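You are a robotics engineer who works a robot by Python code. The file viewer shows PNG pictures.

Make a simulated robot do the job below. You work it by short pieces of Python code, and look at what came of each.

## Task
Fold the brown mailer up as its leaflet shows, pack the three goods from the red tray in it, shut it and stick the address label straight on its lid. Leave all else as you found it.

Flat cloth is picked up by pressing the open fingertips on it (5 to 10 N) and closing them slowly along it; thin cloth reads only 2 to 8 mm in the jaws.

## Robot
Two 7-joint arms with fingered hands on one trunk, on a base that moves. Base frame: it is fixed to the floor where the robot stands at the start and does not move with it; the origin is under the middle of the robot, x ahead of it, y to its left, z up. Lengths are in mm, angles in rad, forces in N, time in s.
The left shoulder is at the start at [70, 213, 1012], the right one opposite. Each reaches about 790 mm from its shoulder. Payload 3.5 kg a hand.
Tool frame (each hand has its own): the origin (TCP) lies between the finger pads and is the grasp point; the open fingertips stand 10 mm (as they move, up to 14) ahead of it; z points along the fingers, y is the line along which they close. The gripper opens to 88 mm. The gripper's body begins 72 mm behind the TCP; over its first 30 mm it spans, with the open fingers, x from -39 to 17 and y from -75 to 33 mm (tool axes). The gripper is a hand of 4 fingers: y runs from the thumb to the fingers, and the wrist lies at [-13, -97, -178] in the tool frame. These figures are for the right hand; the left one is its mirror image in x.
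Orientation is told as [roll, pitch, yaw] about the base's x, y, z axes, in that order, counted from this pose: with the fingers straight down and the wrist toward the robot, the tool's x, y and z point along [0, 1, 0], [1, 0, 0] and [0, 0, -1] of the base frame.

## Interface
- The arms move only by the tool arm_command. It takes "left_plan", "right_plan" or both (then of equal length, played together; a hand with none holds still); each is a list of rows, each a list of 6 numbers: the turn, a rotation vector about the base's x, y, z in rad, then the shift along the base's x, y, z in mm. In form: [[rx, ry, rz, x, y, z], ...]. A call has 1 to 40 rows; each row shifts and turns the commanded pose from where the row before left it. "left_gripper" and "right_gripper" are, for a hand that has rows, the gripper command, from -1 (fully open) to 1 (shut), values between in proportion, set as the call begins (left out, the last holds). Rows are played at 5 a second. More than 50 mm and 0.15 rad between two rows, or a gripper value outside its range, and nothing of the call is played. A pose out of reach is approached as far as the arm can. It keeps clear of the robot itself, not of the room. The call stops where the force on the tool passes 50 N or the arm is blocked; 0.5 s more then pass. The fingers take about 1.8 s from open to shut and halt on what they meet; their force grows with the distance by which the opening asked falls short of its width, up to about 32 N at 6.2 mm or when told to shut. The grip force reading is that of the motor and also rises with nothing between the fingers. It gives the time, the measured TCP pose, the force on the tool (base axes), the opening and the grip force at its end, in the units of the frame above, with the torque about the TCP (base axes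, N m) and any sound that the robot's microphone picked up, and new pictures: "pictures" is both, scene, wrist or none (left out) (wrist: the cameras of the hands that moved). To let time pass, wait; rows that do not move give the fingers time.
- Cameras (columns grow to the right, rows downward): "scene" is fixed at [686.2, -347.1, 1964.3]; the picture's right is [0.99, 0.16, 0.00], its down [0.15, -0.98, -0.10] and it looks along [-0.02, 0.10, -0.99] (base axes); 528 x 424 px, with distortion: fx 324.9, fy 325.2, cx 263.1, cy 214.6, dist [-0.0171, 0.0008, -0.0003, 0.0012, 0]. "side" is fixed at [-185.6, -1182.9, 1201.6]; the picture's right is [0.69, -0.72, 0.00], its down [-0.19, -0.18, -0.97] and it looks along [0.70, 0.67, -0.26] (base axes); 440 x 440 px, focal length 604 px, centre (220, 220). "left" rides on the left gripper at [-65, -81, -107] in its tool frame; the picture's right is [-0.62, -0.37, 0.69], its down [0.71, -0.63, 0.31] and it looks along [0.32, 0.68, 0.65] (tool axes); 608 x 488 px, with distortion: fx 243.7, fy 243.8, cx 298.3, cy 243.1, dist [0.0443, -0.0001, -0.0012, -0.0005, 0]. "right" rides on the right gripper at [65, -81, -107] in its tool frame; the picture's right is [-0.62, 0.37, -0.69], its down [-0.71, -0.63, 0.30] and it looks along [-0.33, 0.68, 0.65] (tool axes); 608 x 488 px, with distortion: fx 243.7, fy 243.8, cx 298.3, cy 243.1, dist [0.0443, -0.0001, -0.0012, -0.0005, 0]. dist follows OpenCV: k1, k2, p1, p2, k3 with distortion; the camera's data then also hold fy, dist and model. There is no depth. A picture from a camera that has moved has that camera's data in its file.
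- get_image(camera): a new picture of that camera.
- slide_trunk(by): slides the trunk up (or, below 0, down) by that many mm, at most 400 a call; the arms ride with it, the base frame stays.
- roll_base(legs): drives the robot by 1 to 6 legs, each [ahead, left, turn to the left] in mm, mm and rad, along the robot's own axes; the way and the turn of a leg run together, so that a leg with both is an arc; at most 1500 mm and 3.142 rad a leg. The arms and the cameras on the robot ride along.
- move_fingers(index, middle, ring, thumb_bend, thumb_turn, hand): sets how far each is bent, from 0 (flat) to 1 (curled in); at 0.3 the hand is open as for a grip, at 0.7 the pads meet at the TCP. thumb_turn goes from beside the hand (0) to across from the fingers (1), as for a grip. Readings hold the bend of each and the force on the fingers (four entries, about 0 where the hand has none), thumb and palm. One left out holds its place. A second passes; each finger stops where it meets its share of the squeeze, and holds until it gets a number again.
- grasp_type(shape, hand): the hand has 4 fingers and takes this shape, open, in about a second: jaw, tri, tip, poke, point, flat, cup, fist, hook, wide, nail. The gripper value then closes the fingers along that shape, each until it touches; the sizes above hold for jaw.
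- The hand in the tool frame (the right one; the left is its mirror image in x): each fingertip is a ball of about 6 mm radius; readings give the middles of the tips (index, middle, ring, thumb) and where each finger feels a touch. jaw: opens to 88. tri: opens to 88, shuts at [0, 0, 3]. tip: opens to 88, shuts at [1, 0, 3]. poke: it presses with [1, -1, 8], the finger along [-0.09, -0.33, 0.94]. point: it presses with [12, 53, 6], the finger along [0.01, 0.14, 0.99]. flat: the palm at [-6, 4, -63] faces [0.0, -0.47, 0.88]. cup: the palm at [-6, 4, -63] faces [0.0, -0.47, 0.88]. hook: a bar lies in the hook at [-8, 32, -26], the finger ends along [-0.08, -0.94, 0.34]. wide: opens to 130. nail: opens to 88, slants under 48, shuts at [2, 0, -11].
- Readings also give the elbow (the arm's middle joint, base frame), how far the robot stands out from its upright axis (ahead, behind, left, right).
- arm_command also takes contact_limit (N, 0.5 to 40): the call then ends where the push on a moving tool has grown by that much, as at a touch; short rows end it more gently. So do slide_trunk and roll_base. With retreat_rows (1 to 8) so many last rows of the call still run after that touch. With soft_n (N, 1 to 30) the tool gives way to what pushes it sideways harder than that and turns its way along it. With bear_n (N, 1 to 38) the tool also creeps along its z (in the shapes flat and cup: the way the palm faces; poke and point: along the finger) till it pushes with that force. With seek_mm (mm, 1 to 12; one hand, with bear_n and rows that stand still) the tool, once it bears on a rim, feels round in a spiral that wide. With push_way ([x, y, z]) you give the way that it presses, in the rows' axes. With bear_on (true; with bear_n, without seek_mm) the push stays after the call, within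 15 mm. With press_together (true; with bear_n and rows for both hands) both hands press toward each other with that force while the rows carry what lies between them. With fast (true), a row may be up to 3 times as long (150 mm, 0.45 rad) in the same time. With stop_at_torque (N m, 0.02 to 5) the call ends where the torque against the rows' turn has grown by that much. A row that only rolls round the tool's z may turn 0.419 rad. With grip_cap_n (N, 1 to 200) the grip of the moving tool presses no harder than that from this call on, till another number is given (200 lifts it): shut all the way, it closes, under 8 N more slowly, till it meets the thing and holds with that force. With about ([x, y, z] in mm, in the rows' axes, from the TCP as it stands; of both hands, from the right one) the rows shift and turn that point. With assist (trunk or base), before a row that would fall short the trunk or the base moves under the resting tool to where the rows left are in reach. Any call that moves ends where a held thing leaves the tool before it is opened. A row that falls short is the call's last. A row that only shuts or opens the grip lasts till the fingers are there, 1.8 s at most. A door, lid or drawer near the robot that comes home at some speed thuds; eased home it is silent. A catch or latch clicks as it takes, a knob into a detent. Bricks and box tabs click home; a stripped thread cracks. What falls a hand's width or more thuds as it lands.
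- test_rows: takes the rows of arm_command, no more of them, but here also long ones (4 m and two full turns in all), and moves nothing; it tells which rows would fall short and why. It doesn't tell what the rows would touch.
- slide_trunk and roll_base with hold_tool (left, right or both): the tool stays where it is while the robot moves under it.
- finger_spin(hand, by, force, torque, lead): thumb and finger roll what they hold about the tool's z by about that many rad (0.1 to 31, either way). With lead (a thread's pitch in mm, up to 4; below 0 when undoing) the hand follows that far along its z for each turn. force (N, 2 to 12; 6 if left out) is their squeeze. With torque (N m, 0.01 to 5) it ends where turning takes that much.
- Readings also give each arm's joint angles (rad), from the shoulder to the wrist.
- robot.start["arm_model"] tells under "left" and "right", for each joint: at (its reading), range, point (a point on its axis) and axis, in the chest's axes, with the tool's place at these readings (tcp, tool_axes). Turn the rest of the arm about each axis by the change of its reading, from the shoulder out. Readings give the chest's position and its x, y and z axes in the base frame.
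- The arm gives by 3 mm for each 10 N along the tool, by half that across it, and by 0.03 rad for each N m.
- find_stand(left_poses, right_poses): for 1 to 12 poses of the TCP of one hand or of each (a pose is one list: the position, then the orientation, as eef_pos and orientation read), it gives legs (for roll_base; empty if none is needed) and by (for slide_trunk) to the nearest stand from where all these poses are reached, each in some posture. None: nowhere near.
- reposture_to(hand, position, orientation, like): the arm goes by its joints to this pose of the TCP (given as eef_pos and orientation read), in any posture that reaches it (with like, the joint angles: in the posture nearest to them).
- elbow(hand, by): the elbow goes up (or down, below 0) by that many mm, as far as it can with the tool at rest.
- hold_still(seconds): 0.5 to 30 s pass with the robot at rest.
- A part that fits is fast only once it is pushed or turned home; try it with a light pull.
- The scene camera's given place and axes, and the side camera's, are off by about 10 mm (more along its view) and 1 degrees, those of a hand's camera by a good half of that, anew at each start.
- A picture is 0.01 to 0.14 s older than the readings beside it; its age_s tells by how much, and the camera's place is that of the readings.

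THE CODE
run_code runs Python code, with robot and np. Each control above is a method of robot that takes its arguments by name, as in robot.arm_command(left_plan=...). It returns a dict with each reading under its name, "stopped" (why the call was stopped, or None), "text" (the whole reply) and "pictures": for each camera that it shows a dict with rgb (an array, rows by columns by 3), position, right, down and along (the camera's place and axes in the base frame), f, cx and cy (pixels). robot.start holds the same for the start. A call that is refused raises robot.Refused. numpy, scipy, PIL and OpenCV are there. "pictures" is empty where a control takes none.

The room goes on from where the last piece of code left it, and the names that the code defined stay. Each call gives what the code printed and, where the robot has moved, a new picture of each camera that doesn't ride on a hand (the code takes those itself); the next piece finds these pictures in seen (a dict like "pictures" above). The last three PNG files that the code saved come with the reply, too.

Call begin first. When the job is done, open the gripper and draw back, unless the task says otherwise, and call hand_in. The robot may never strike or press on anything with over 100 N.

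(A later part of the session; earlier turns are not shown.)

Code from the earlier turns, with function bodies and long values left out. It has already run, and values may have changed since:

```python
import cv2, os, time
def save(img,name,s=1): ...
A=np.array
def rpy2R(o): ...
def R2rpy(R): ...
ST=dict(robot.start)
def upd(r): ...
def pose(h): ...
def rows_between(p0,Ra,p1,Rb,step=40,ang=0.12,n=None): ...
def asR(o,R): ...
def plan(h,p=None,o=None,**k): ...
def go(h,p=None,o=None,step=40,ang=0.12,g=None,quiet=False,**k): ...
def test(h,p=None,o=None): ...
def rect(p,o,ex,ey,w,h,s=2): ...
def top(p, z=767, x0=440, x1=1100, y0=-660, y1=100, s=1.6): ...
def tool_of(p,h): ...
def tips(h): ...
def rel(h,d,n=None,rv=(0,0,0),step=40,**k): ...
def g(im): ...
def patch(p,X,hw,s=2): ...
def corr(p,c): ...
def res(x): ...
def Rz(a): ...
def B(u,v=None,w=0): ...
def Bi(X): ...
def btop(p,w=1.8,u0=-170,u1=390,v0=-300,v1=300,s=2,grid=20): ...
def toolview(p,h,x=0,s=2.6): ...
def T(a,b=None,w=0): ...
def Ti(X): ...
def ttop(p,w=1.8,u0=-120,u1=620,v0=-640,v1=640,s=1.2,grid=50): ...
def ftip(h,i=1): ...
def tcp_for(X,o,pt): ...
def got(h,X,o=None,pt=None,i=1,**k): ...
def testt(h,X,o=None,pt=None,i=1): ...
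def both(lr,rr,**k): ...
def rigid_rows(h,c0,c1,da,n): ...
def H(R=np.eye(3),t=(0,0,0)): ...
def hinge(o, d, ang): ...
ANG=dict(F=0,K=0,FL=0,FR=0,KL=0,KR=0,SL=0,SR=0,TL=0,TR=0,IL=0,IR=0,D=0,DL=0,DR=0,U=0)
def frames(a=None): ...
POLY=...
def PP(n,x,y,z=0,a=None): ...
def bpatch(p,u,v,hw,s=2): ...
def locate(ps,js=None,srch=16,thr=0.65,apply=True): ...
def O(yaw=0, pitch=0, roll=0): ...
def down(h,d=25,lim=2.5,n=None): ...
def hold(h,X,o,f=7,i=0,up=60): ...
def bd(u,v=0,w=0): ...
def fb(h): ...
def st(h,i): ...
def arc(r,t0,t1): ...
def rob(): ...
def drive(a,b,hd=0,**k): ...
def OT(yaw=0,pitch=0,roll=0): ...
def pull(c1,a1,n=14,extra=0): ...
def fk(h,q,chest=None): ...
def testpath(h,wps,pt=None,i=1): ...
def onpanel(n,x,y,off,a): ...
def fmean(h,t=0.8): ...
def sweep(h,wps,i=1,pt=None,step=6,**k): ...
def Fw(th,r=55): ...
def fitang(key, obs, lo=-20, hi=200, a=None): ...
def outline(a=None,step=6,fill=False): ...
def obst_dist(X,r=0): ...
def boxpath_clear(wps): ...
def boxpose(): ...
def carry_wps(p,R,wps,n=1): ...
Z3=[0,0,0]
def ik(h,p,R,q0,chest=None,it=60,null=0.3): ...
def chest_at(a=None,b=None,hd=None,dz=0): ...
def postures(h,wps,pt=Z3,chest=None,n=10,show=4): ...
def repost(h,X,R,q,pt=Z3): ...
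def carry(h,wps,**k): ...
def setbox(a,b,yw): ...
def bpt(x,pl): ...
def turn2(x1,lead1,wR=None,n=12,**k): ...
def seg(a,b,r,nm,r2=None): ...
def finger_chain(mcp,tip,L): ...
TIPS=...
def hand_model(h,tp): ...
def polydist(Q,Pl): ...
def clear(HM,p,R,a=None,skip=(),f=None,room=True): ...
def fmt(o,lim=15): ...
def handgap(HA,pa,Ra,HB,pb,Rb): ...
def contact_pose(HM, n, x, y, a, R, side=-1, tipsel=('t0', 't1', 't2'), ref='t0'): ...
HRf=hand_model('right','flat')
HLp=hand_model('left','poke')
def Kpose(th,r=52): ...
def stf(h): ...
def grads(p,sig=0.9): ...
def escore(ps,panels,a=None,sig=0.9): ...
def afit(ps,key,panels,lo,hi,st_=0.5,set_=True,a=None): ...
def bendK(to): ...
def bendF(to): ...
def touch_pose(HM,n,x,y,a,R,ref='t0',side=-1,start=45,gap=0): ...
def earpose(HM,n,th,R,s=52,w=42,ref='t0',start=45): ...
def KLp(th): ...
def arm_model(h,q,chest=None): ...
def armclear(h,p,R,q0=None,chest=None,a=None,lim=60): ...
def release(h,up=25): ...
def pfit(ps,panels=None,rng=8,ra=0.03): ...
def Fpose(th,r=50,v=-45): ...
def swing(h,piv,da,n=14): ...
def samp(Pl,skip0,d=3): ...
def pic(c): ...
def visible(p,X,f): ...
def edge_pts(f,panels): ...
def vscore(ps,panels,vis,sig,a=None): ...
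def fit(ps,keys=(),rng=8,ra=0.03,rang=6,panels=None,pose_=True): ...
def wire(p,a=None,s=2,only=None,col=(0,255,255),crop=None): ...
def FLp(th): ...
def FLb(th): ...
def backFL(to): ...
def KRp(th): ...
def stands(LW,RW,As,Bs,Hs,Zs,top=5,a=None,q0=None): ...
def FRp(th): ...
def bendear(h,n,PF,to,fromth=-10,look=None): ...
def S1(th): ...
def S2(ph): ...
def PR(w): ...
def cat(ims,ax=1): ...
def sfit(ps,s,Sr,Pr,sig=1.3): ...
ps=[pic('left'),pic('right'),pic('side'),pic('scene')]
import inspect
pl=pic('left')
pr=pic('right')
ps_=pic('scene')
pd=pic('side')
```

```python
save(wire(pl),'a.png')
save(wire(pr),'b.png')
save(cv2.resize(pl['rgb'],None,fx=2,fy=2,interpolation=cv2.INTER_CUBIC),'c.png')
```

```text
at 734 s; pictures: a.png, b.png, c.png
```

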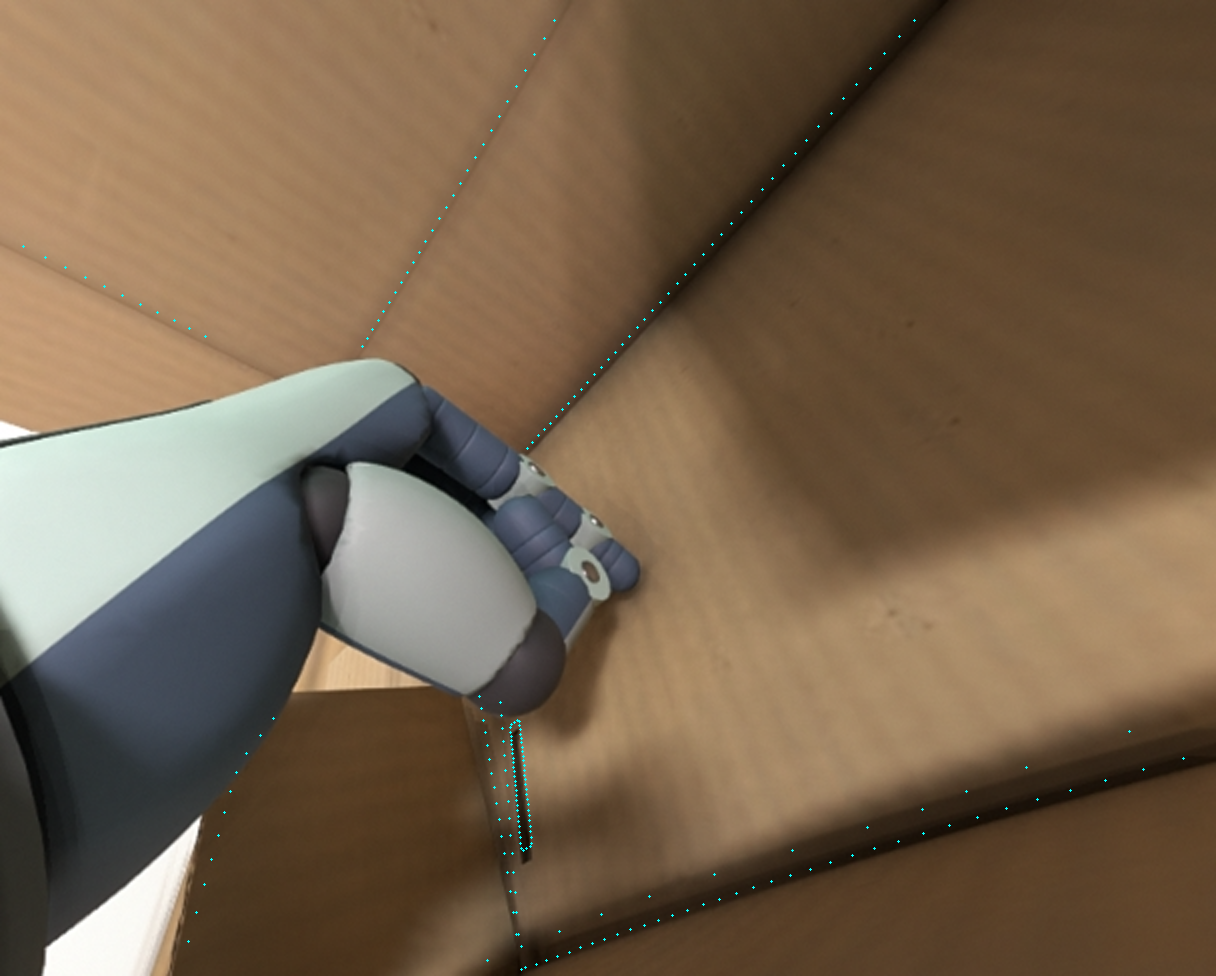

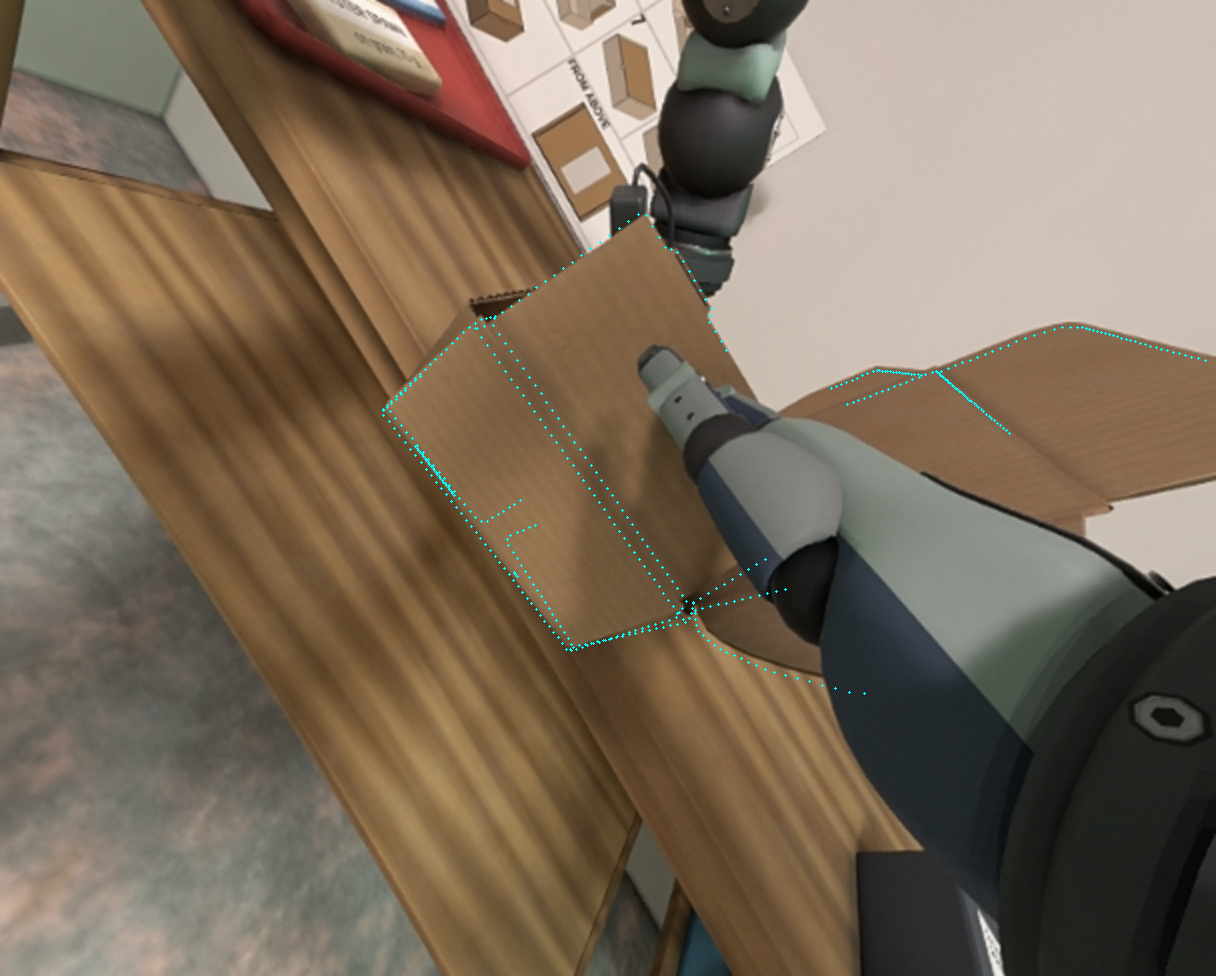

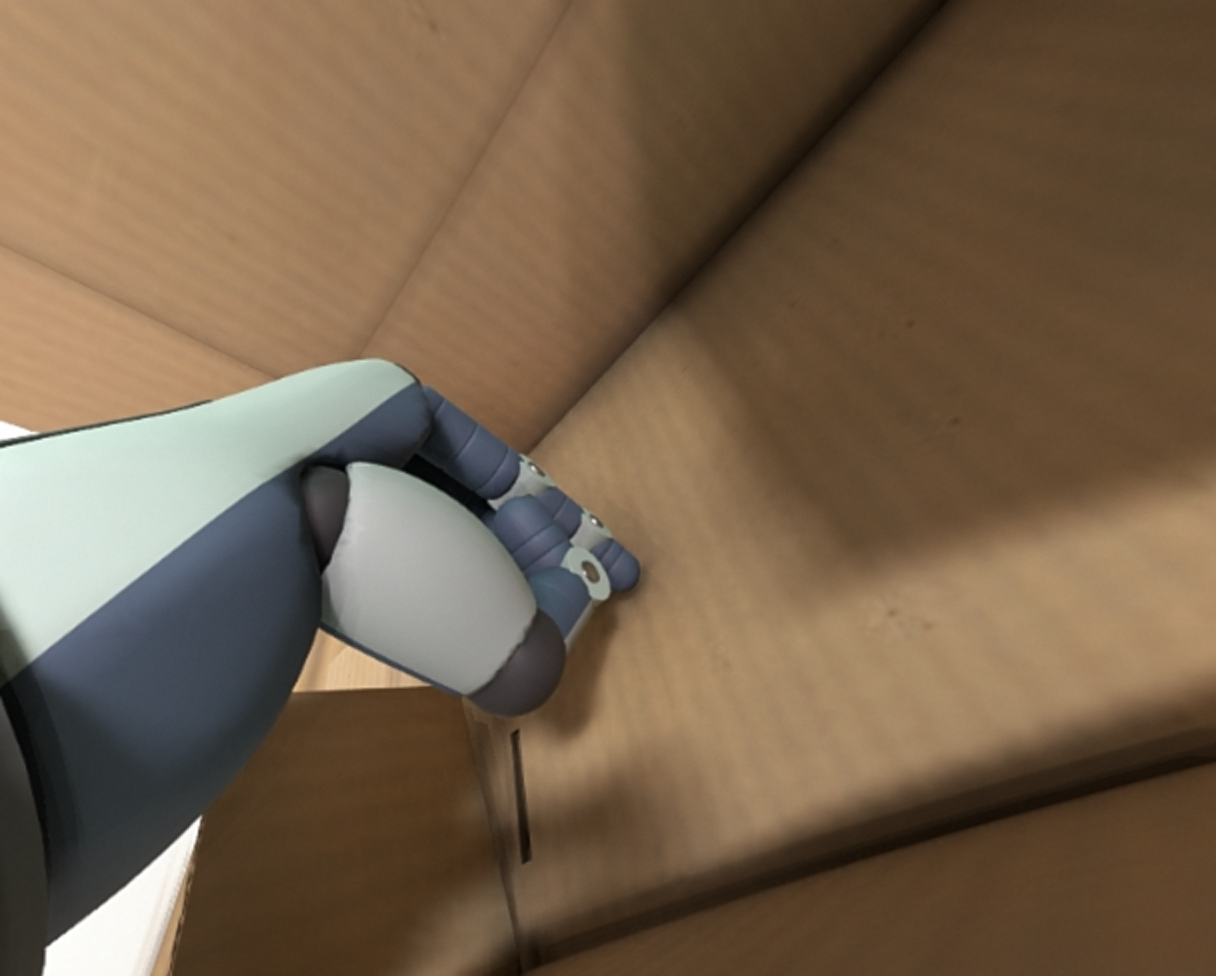

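```python
fit([pl,pr],['F','K','FL','KL'],rng=4,ra=0.015,rang=9)
print(fitang('F',[(pr,(470/2,303/2),'F',(72,120))],60,110))
print(fitang('F',[(ps_,(150+296/4,90+240/4),'F',((72,-120),(72,120))),(ps_,(150+380/4,90+256/4),'F',((72,-120),(72,120)))],60,110))
save(cat([wire(pr,s=4,crop=(180,90,400,340)),wire(ps_,s=6,crop=(195,135,300,215))]),'a.png')
print(POLY['FR'],POLY['KR'],POLY['SR'],POLY['IR'],POLY['F'])
stf('left');stf('right')
```

```text
shift [-1.12   0.97   0.002] pose [79.635 -3.58  -1.409] {'F': 89.1, 'K': 84.3, 'FL': 80.3, 'KL': 80.4} score 66.2
F 84.5 res mm 1.7
84.5
F 82.0 res mm 0.2
82.0
[[  0.   -2. ]
 [ 70.   -2. ]
 [ 73.   -5. ]
 [ 73.  -55. ]
 [ 48.  -67.5]
 [  0.  -70. ]] [[ 0.   2. ]
 [70.   2. ]
 [73.   5. ]
 [73.  55. ]
 [48.  67.5]
 [ 0.  70. ]] [(0, -78.5), (73, -78.5), (73, 78.5), (0, 78.5)] [(0, -75), (71, -72), (71, -55), (74, -55), (74, -27), (71, -27), (71, 27), (74, 27), (74, 55), (71, 55), (71, 72), (0, 75)] [(0, -120), (72.5, -120), (72.5, -10), (62.5, 0), (72.5, 10), (72.5, 120), (0, 120)]
l F [ 5.5  2.5 21.9] ff [21.9, 0.0, 0.0, 0.0, 0.1, 0.0]
r F [-0.8 -2.1 -1. ] ff [0.1, 1.6, 0.1, 0.0, 0.1, 0.0]
at 734 s; pictures: a.png
```

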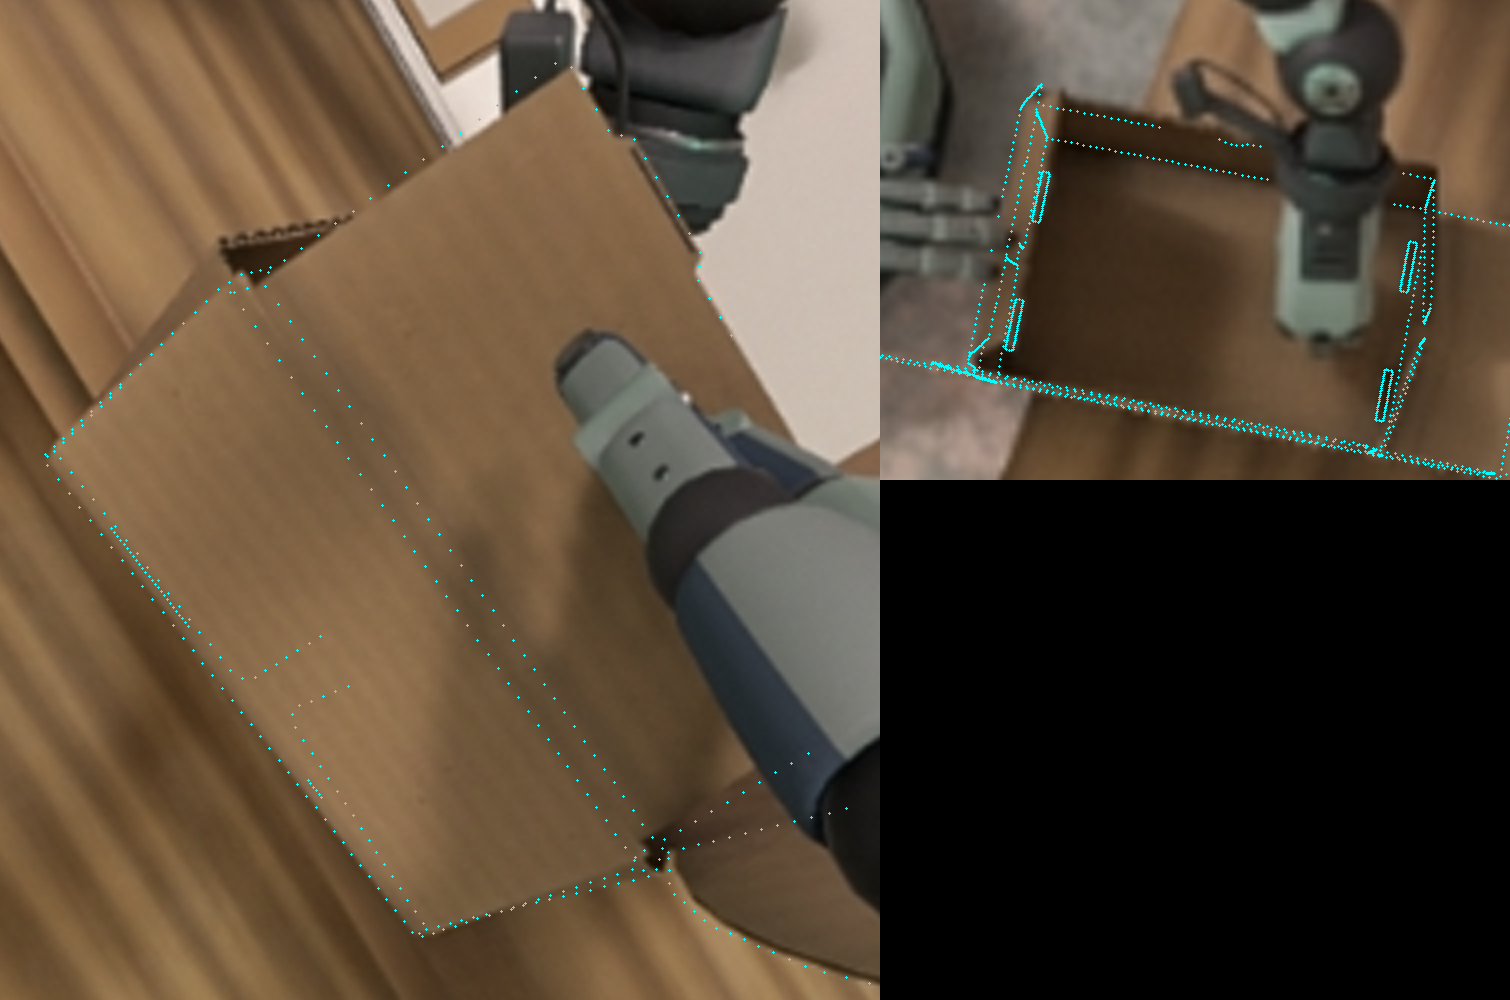

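```python
ANG['F']=83.
pL,RL=pose('left')
for ph in (25,40,55,70,85,100):
    p,R,a=S2(ph)
    print(ph,Bi(p).round(),fmt(clear(HRf,p,R,a),25),handgap(HRf,p,R,HLp,pL,RL),armclear('right',p,R,a=a))
print(Bi(pose('right')[0]),tips('right'),ST['right_fingertips'],[k for k in ST if 'right' in k])
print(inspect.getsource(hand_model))
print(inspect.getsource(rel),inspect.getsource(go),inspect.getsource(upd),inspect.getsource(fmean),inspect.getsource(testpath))
```

```text
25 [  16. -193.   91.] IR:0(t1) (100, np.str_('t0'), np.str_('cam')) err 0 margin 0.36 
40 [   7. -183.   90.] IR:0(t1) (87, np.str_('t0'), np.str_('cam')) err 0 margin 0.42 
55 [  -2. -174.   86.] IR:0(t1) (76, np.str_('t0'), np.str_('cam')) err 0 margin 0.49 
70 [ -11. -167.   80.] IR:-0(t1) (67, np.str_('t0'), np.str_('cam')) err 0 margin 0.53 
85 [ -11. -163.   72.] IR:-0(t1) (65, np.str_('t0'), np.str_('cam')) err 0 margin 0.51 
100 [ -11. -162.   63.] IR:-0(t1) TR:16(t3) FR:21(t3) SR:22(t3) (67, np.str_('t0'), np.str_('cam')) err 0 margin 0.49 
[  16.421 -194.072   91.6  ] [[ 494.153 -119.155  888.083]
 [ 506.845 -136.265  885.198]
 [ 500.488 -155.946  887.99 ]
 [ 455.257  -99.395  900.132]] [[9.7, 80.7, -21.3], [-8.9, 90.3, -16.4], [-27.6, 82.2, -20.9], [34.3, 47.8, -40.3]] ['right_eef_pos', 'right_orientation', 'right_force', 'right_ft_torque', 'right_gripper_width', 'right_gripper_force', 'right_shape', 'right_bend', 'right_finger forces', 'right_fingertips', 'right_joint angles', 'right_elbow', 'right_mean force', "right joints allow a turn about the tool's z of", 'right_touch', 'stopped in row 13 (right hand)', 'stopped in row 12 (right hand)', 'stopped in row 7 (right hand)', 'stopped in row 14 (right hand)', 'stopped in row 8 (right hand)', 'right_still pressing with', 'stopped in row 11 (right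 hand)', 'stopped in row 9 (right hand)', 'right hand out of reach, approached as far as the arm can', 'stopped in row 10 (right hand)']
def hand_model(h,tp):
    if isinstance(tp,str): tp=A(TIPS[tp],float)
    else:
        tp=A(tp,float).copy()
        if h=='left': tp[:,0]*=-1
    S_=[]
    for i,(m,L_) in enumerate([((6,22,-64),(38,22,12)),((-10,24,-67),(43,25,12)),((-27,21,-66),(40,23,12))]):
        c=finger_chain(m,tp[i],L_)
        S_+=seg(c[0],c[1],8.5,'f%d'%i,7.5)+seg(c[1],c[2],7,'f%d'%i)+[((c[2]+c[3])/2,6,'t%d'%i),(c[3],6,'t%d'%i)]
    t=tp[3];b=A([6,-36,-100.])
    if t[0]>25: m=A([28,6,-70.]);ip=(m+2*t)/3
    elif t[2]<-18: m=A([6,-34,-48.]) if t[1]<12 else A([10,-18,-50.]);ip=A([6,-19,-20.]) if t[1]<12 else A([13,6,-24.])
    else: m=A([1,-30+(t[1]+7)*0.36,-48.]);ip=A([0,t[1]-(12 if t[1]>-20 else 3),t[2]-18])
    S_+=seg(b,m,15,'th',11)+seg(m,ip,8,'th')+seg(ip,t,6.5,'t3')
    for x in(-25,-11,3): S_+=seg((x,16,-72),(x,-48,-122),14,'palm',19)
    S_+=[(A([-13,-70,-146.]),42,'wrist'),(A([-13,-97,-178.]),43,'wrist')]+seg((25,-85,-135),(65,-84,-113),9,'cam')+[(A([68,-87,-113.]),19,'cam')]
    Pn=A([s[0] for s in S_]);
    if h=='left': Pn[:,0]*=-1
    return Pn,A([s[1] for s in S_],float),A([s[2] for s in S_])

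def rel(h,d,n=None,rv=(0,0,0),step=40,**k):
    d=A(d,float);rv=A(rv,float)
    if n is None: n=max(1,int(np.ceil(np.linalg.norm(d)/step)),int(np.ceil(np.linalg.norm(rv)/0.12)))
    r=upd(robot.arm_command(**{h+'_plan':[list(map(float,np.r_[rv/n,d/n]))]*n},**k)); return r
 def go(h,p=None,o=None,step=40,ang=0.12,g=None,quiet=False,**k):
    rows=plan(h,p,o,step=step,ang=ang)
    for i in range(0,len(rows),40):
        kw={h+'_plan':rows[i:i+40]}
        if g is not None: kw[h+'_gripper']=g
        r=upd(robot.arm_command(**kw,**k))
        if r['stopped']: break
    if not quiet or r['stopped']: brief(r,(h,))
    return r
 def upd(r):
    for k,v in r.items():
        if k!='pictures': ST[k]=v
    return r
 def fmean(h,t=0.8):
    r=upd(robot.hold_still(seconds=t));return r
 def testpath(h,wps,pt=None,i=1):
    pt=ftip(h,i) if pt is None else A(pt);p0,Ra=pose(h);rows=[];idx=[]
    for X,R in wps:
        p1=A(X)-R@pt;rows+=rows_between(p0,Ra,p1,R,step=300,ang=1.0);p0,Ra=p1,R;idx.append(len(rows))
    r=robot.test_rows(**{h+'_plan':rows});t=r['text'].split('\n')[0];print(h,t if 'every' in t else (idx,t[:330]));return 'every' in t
at 734 s; pictures: none, as the robot has not moved
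```

```python
for ph in (40,55,70,85):
    sweep('right',[PR(S2(ph-7.5)),PR(S2(ph))],pt=Z3,step=4);fmean('right');print(ph,end=' ');st('right',1)
    if np.abs(fb('right')).max()>9: break
ANG.update(SR=90,TR=ph/2,IR=ph/2)
pr=pic('right');ps_=pic('scene')
sfit([pr],'R',np.arange(80,100,1.),np.arange(60,110,2.))
save(wire(pr),'a.png');save(wire(ps_,s=6,crop=(195,135,300,215)),'b.png')
```

```text
40 r tip [  5.3 -97.6 120.6] F [ 1.4 -0.8  1. ] ff [0.0, 1.9, 0.0, 0.0, 0.0, 0.0] touch [-1.1  4.1 -2.1] 
55 r tip [  4.3 -86.1 115.5] F [-0.5 -2.   1.3] ff [0.0, 2.2, 0.1, 0.1, 0.0, 0.0] touch [ 0.8  4.5 -3.1] 
70 r tip [  0.2 -79.4 103.9] F [ 0.9 -0.8  2. ] ff [0.1, 2.3, 0.0, 0.1, 0.0, 0.1] touch [ 0.3  3.3 -4.2] 
85 r tip [  0.5 -72.8  91. ] F [-0.2 -1.5  1.8] ff [0.0, 2.4, 0.0, 0.1, 0.0, 0.0] touch [ 0.   0.5 -3.8] 
S 85.0 phi 102.0 [(np.float64(9.5), np.float64(85.0), np.float64(102.0)), (np.float64(9.4), np.float64(86.0), np.float64(102.0)), (np.float64(9.4), np.float64(87.0), np.float64(102.0))]
at 743 s; pictures: scene, side, a.png, b.png
```

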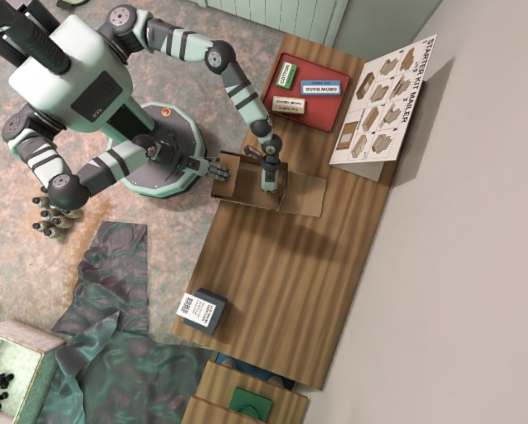

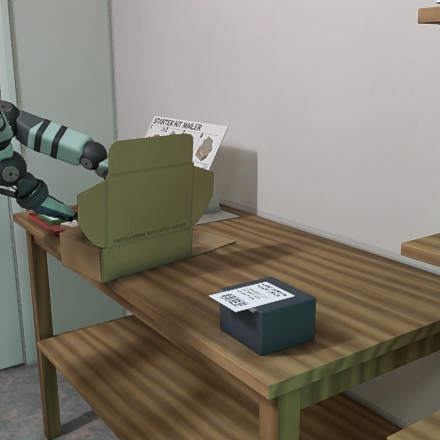

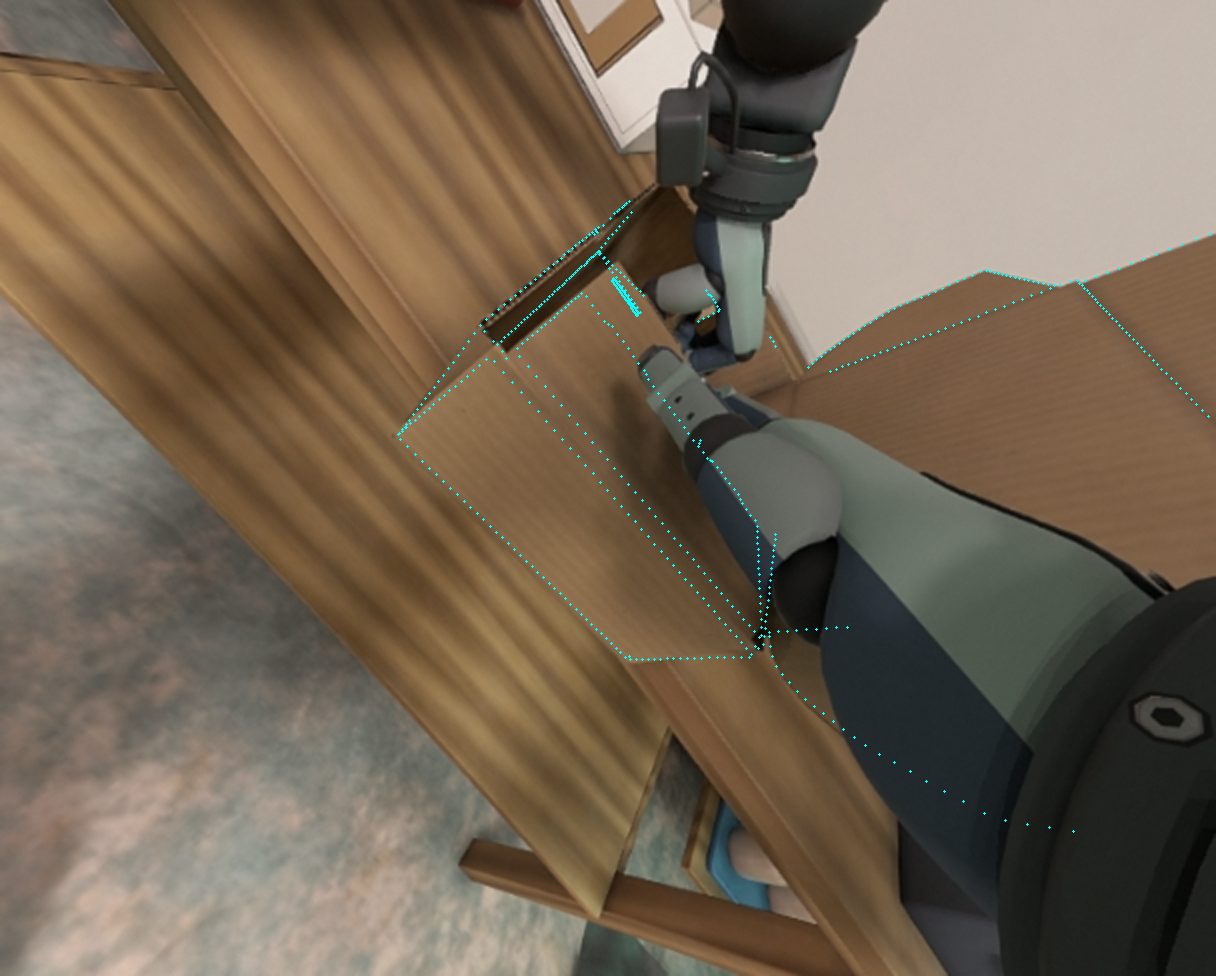

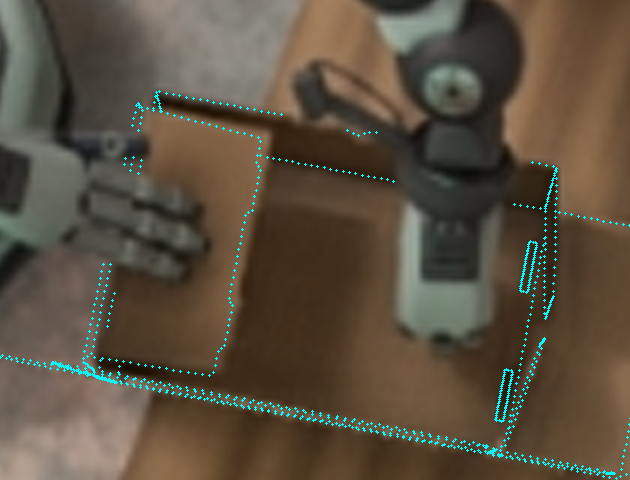

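```python
ANG.update(SR=89,TR=42.5,IR=42.5)
print(ST['right_bend'])
X0=B(0,-68,88)
for b,pit in ((0.08,-0.05),(0.16,-0.1),(0.23,-0.15),(0.3,-0.2)):
    r=upd(robot.move_fingers(hand='right',index=b,middle=b,ring=b))
    print(b,r['right_bend'],r['right_fingertips']);st('right',1)
    sweep('right',[(X0,O(1.571,pit))],i=1,step=4);st('right',1)
pr=pic('right');ps_=pic('scene')
ANG.update(SR=89,TR=44,IR=44)
save(wire(pr),'a.png');save(wire(ps_,s=6,crop=(195,135,300,215)),'b.png')
```

```text
[0.0, 0.0, 0.0, 0.7, 0.0]
0.08 [0.08, 0.04, 0.09, 0.34, 0.05] [[7.3, 75.1, -13.1], [-10.1, 84.9, -13.9], [-26.2, 74.1, -13.1], [34.3, 47.8, -40.3]]
r tip [  0.8 -77.2  89.8] F [0.6 0.8 1.9] ff [0.4, 1.0, 0.9, 0.0, 0.0, 0.0] touch [ 0.2  0.7 -5.5] 
r tip [ -0.4 -74.8  83.2] F [-0.4 -0.5  1.9] ff [0.0, 2.0, 0.1, 0.1, 0.0, 0.0] touch [-0.4  0.6 -4.7] 
0.16 [0.14, 0.16, 0.16, 0.34, 0.06] [[7.2, 67.3, -6.8], [-8.0, 69.5, -1.6], [-25.0, 65.6, -7.1], [34.3, 47.8, -40.3]]
r tip [ -3.4 -85.3  73.2] F [-0.8  1.9  3.1] ff [0.0, 3.1, 0.1, 0.0, 0.0, 0.0] touch [-0.3 -0.4 -4.4] 
r tip [ -0.5 -71.7  83.2] F [ 0.7 -1.2  0.1] ff [0.0, 0.8, 0.1, 0.1, 0.0, 0.1] touch [-0.2  0.5 -4.3] 
0.23 [0.23, 0.25, 0.23, 0.33, 0.13] [[5.7, 58.7, -0.8], [-9.1, 56.6, 2.5], [-24.2, 58.9, -2.6], [34.3, 47.8, -40.3]]
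r tip [  0.6 -79.7  82.2] F [0.2 0.2 0.4] ff [0.1, 1.6, 0.0, 0.1, 0.0, 0.0] touch [-1.3  1.7 -6.9] 
r tip [  3.8 -70.2  85.5] F [0.2 0.1 1.4] ff [0.0, 0.5, 0.1, 0.0, 0.0, 0.0] touch [-1.7  3.1 -4.1] 
0.3 [0.3, 0.26, 0.3, 0.33, 0.14] [[5.7, 50.2, 1.4], [-12.8, 56.8, 3.0], [-22.8, 50.9, -0.7], [34.3, 47.8, -40.3]]
r tip [  4.5 -68.1  87.3] F [-0.7  0.5 -0.2] ff [0.1, 0.9, 0.1, 0.0, 0.1, 0.0] touch [-3.3  4.3 -5.5] 
r tip [ -1.4 -77.5  86.9] F [ 0.6 -0.7  1.5] ff [0.0, 1.0, 0.0, 0.1, 0.0, 0.0] touch [-4.3  3.3 -5.2]
at 753 s; pictures: scene, side, a.png, b.png
```

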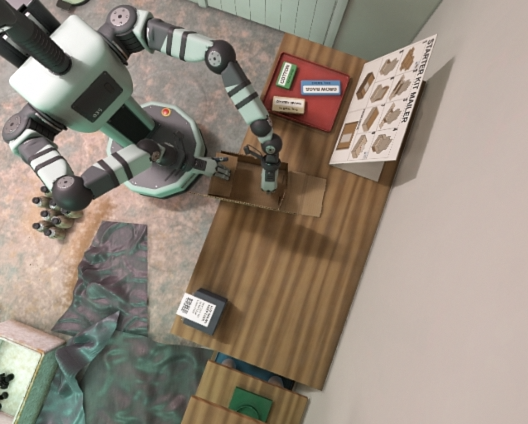

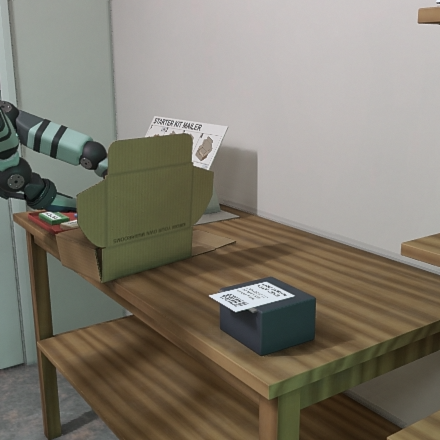

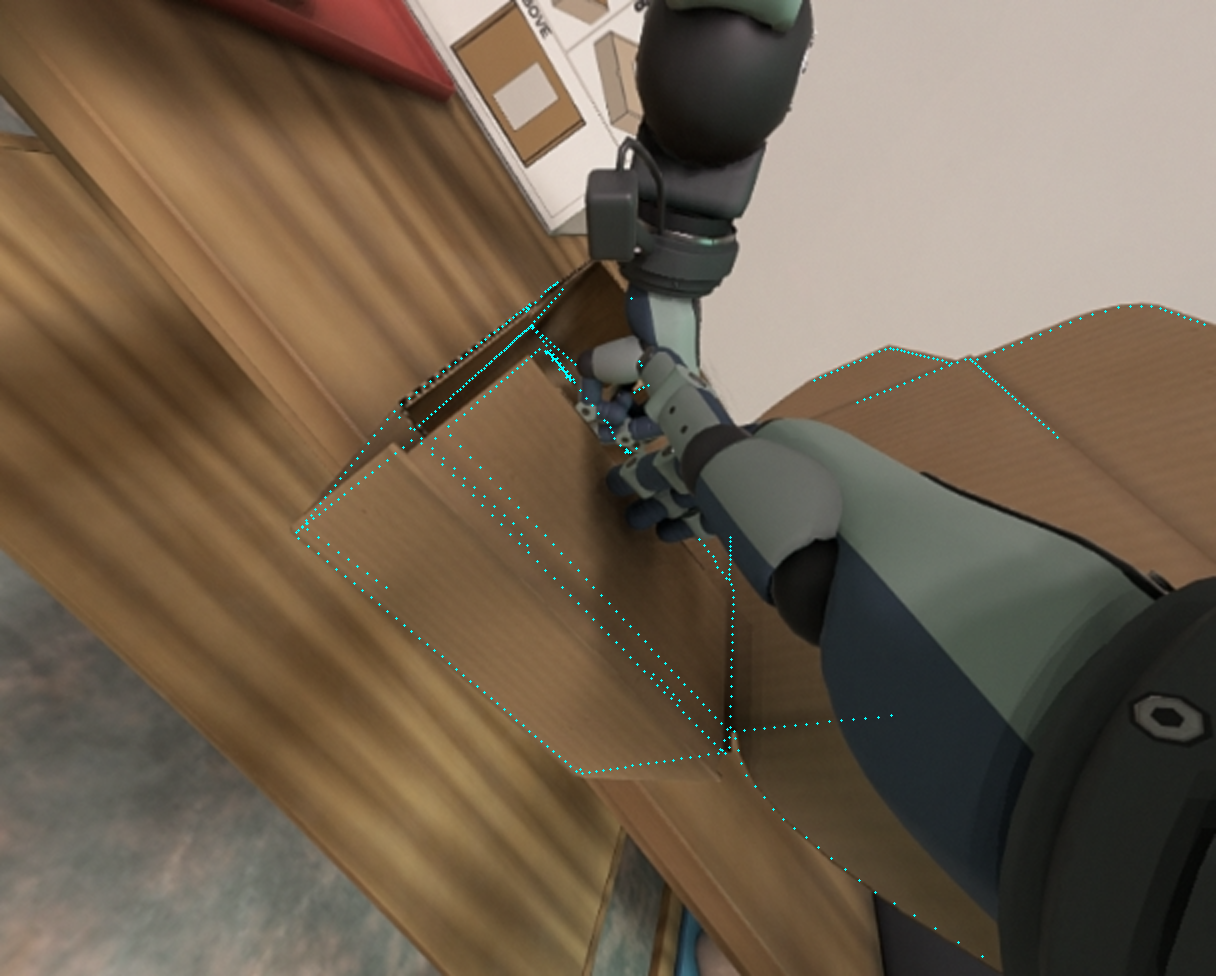

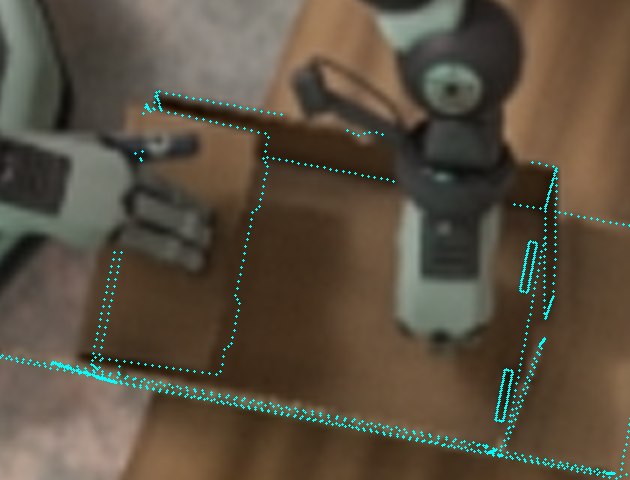

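```python
sweep('right',[(B(0,-70,87),O(1.571,0.0)),(B(0,-68,86),O(1.571,0.18))],pt=[-9,50,3],step=4);st('right',1)
print(Bi(pose('right')[0]))
r=upd(robot.grasp_type(shape='jaw',hand='right'));print(r['right_fingertips'],r['right_gripper_width']);st('right',1);stf('left')
sweep('right',[(B(0,-68,86),O(1.571,-0.1)),(B(0,-68,85),O(1.571,-0.35))],pt=[-9,50,3],step=4);st('right',1)
print(Bi(tips('right')).round())
pr=pic('right');ps_=pic('scene')
sfit([pr],'R',np.arange(70,95,1.),np.arange(70,110,2.))
save(wire(pr),'a.png');save(wire(ps_,s=6,crop=(195,135,300,215)),'b.png')
```

```text
r tip [  1.5 -69.2  84.4] F [-0.8 -0.   1.4] ff [0.0, 1.0, 0.0, 0.0, 0.0, 0.1] touch [-3.   0.1 -6.5] 
[  -8.49 -114.46   96.3 ]
[[5.7, 50.2, 1.4], [-9.0, 49.2, 2.8], [-22.8, 50.9, -0.7], [7.9, -44.2, 2.9]] 81.1
r tip [  1.  -68.8  83.7] F [-1.1 -0.1 -0.5] ff [0.1, 0.8, 0.0, 0.1, 0.0, 0.1] touch [-0.7  0.6 -6.5] 
l F [ 6.2  0.8 21.2] ff [21.8, 0.1, 0.1, 0.0, 0.1, 0.0]
r tip [  0.6 -68.3  84.9] F [-1.1 -0.2  1.5] ff [0.0, 0.7, 0.1, 0.0, 0.1, 0.1] touch [ 0.5  1.7 -5.1] 
[[ -14.  -69.   87.]
 [   1.  -68.   85.]
 [  15.  -69.   89.]
 [  -8. -163.   52.]]
S 93.0 phi 88.0 [(np.float64(6.3), np.float64(93.0), np.float64(88.0)), (np.float64(6.2), np.float64(88.0), np.float64(92.0)), (np.float64(6.1), np.float64(94.0), np.float64(88.0))]
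at 759 s; pictures: scene, side, a.png, b.png
```

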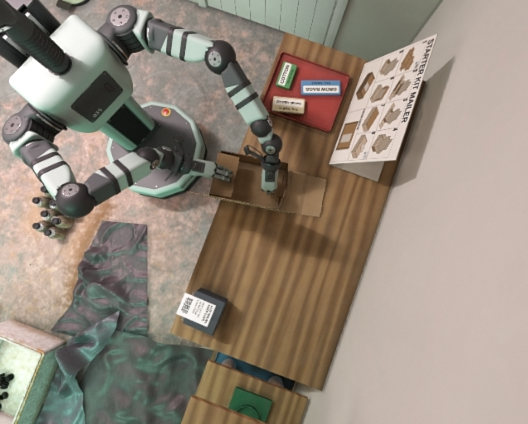

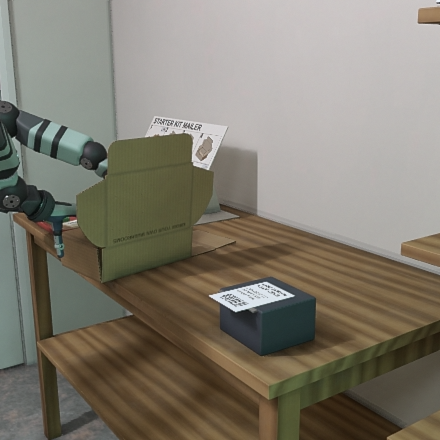

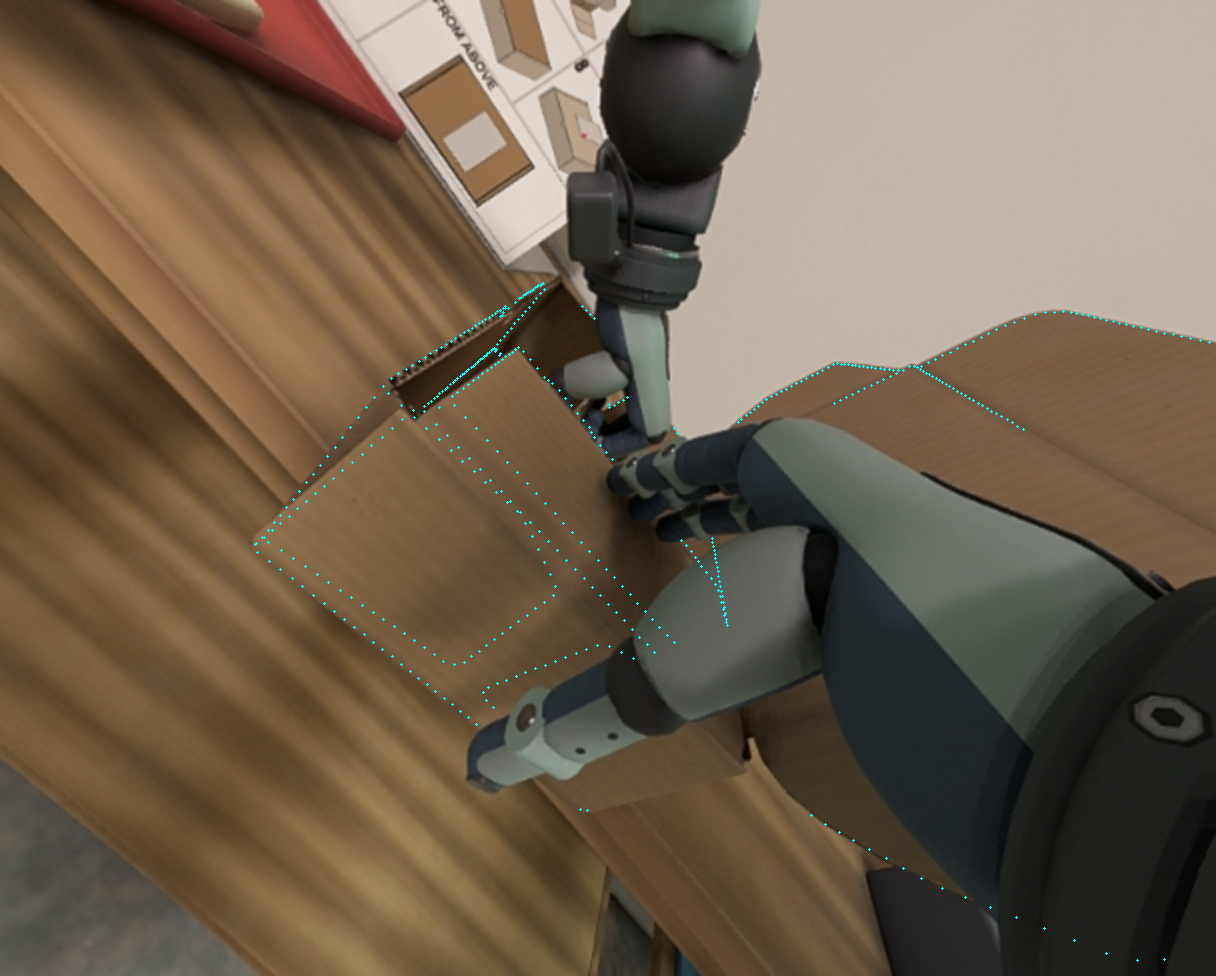

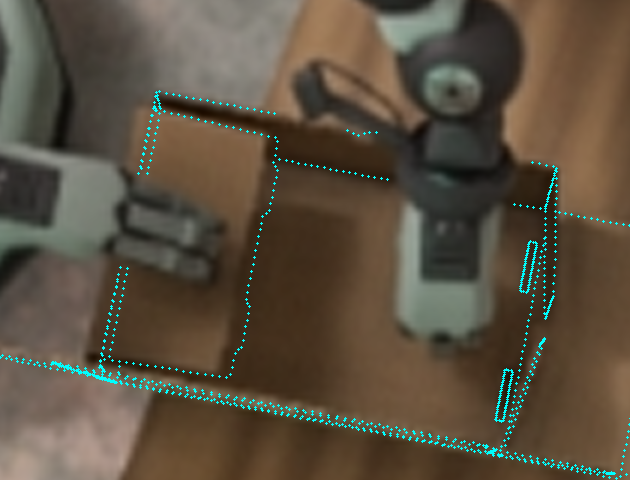

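```python
def J(ph,s='R',r_=45,S_=90,u=-6,extra=0):
    a={'S'+s:S_,'T'+s:ph/2,'I'+s:ph/2}
    sg=-1 if s=='R' else 1
    Xf=Bi(PP('I'+s,r_,0,-7.3,a));Xf[0]=u
    pit=np.interp(ph,[90,110,135,160],[-0.35,-0.25,-0.1,0.0])
    d=(130.3-abs(Xf[1]))/np.cos(pit)-extra
    R=O(-sg*1.571,pit)
    return B(*Xf)-R@A([0,d/2,3]),R,a,d
def jstep(h,ph,s='R',**k):
    p,R,a,d=J(ph,s,**k);g=float(np.clip(1-(d-12.5)/44,-1,1))
    p0,R0=pose(h);rows=rows_between(p0,R0,p,R,step=3,ang=0.04)
    rows=[list(map(float,x)) for x in rows]+[[0.]*6]*2
    r=upd(robot.arm_command(**{h+'_plan':rows,h+'_gripper':g},grip_cap_n=15))
    print(ph,'want d',round(d),'w',r[h+'_gripper_width'],'gf',r[h+'_gripper_force'],'tips',Bi(tips(h))[[1,3]].round().tolist(),'F',fb(h),'ff',r[h+'_finger forces'],r['stopped'],[ (k,r[k]) for k in r if 'sound' in k or 'hear' in k])
    return r
for ph in (90,105,120,135,150,165,180):
    p,R,a,d=J(ph);tp=A(TIPS['jaw'] if 'jaw' in TIPS else ST['right_fingertips'],float).copy();tp[:3,1]=d/2;tp[3,1]=-d/2
    HM=hand_model('right',tp)
    print(ph,Bi(p).round(),round(d),fmt(clear(HM,p,R,a),12),handgap(HM,p,R,HLp,pL,RL),armclear('right',p,R,a=a))
for ph in (92,105,120,135):
    r=jstep('right',ph)
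    if r['stopped'] or np.abs(fb('right')).max()>10: break
ANG.update(SR=90,TR=ph/2,IR=ph/2)
pr=pic('right');ps_=pic('scene')
save(wire(pr),'a.png');save(wire(ps_,s=6,crop=(195,135,300,215)),'b.png')
```

```text
90 [  -6. -103.   79.] 61 IR:0(t1) SR:0(t3) TR:3(t3) FR:6(t3) (62, np.str_('f0'), np.str_('cam')) err 0 margin 0.59 
105 [  -6. -102.   68.] 60 IR:0(t1) SR:0(t3) FR:5(t3) TR:6(t3) (61, np.str_('f0'), np.str_('cam')) err 0 margin 0.56 
120 [  -6. -103.   59.] 57 SR:0(t3) IR:0(t1) FR:4(t3) TR:6(th) KR:12(t3) (62, np.str_('f0'), np.str_('cam')) err 0 margin 0.52 
135 [  -6. -105.   50.] 51 SR:-0(t3) IR:0(t1) FR:4(t3) TR:6(th) KR:11(t3) (66, np.str_('f0'), np.str_('cam')) err 0 margin 0.49 DR:60(j5)
150 [  -6. -109.   43.] 43 SR:-0(t3) IR:0(t1) FR:4(t3) TR:7(th) KR:11(t3) (70, np.str_('f0'), np.str_('cam')) err 0 margin 0.46 DR:57(j5)
165 [  -6. -114.   36.] 33 SR:-0(t3) IR:0(t1) FR:3(t3) KR:10(t3) (73, np.str_('palm'), np.str_('cam')) err 0 margin 0.45 DR:56(j5)
180 [  -6. -119.   32.] 22 SR:-0(t3) IR:0(t0) FR:3(t3) KR:4(t2) (78, np.str_('palm'), np.str_('cam')) err 0 margin 0.46 DR:57(j5)
92 want d 61 w 40.7 gf 1.4 tips [[2.0, -75.0, 83.0], [-7.0, -128.0, 65.0]] F [-1.4 -2.6  0.2] ff [0.9, 0.1, 0.0, 0.0, 2.5, 0.0] None []
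105 want d 60 w 47.8 gf 0.0 tips [[5.0, -71.0, 74.0], [-5.0, -131.0, 59.0]] F [0.3 0.5 1.6] ff [0.0, 1.4, 0.0, 0.0, 0.0, 0.0] None []
120 want d 57 w 39.7 gf 1.0 tips [[2.0, -77.0, 60.0], [-7.0, -130.0, 49.0]] F [ 0.4 -1.6  3.6] ff [0.5, 0.0, 1.5, 0.0, 0.8, 0.0] None []
135 want d 51 w 37.9 gf 0.4 tips [[3.0, -79.0, 51.0], [-7.0, -128.0, 46.0]] F [0.2 0.1 2.3] ff [1.2, 0.6, 0.5, 0.1, 0.9, 0.0] None []
at 767 s; pictures: scene, side, a.png, b.png
```

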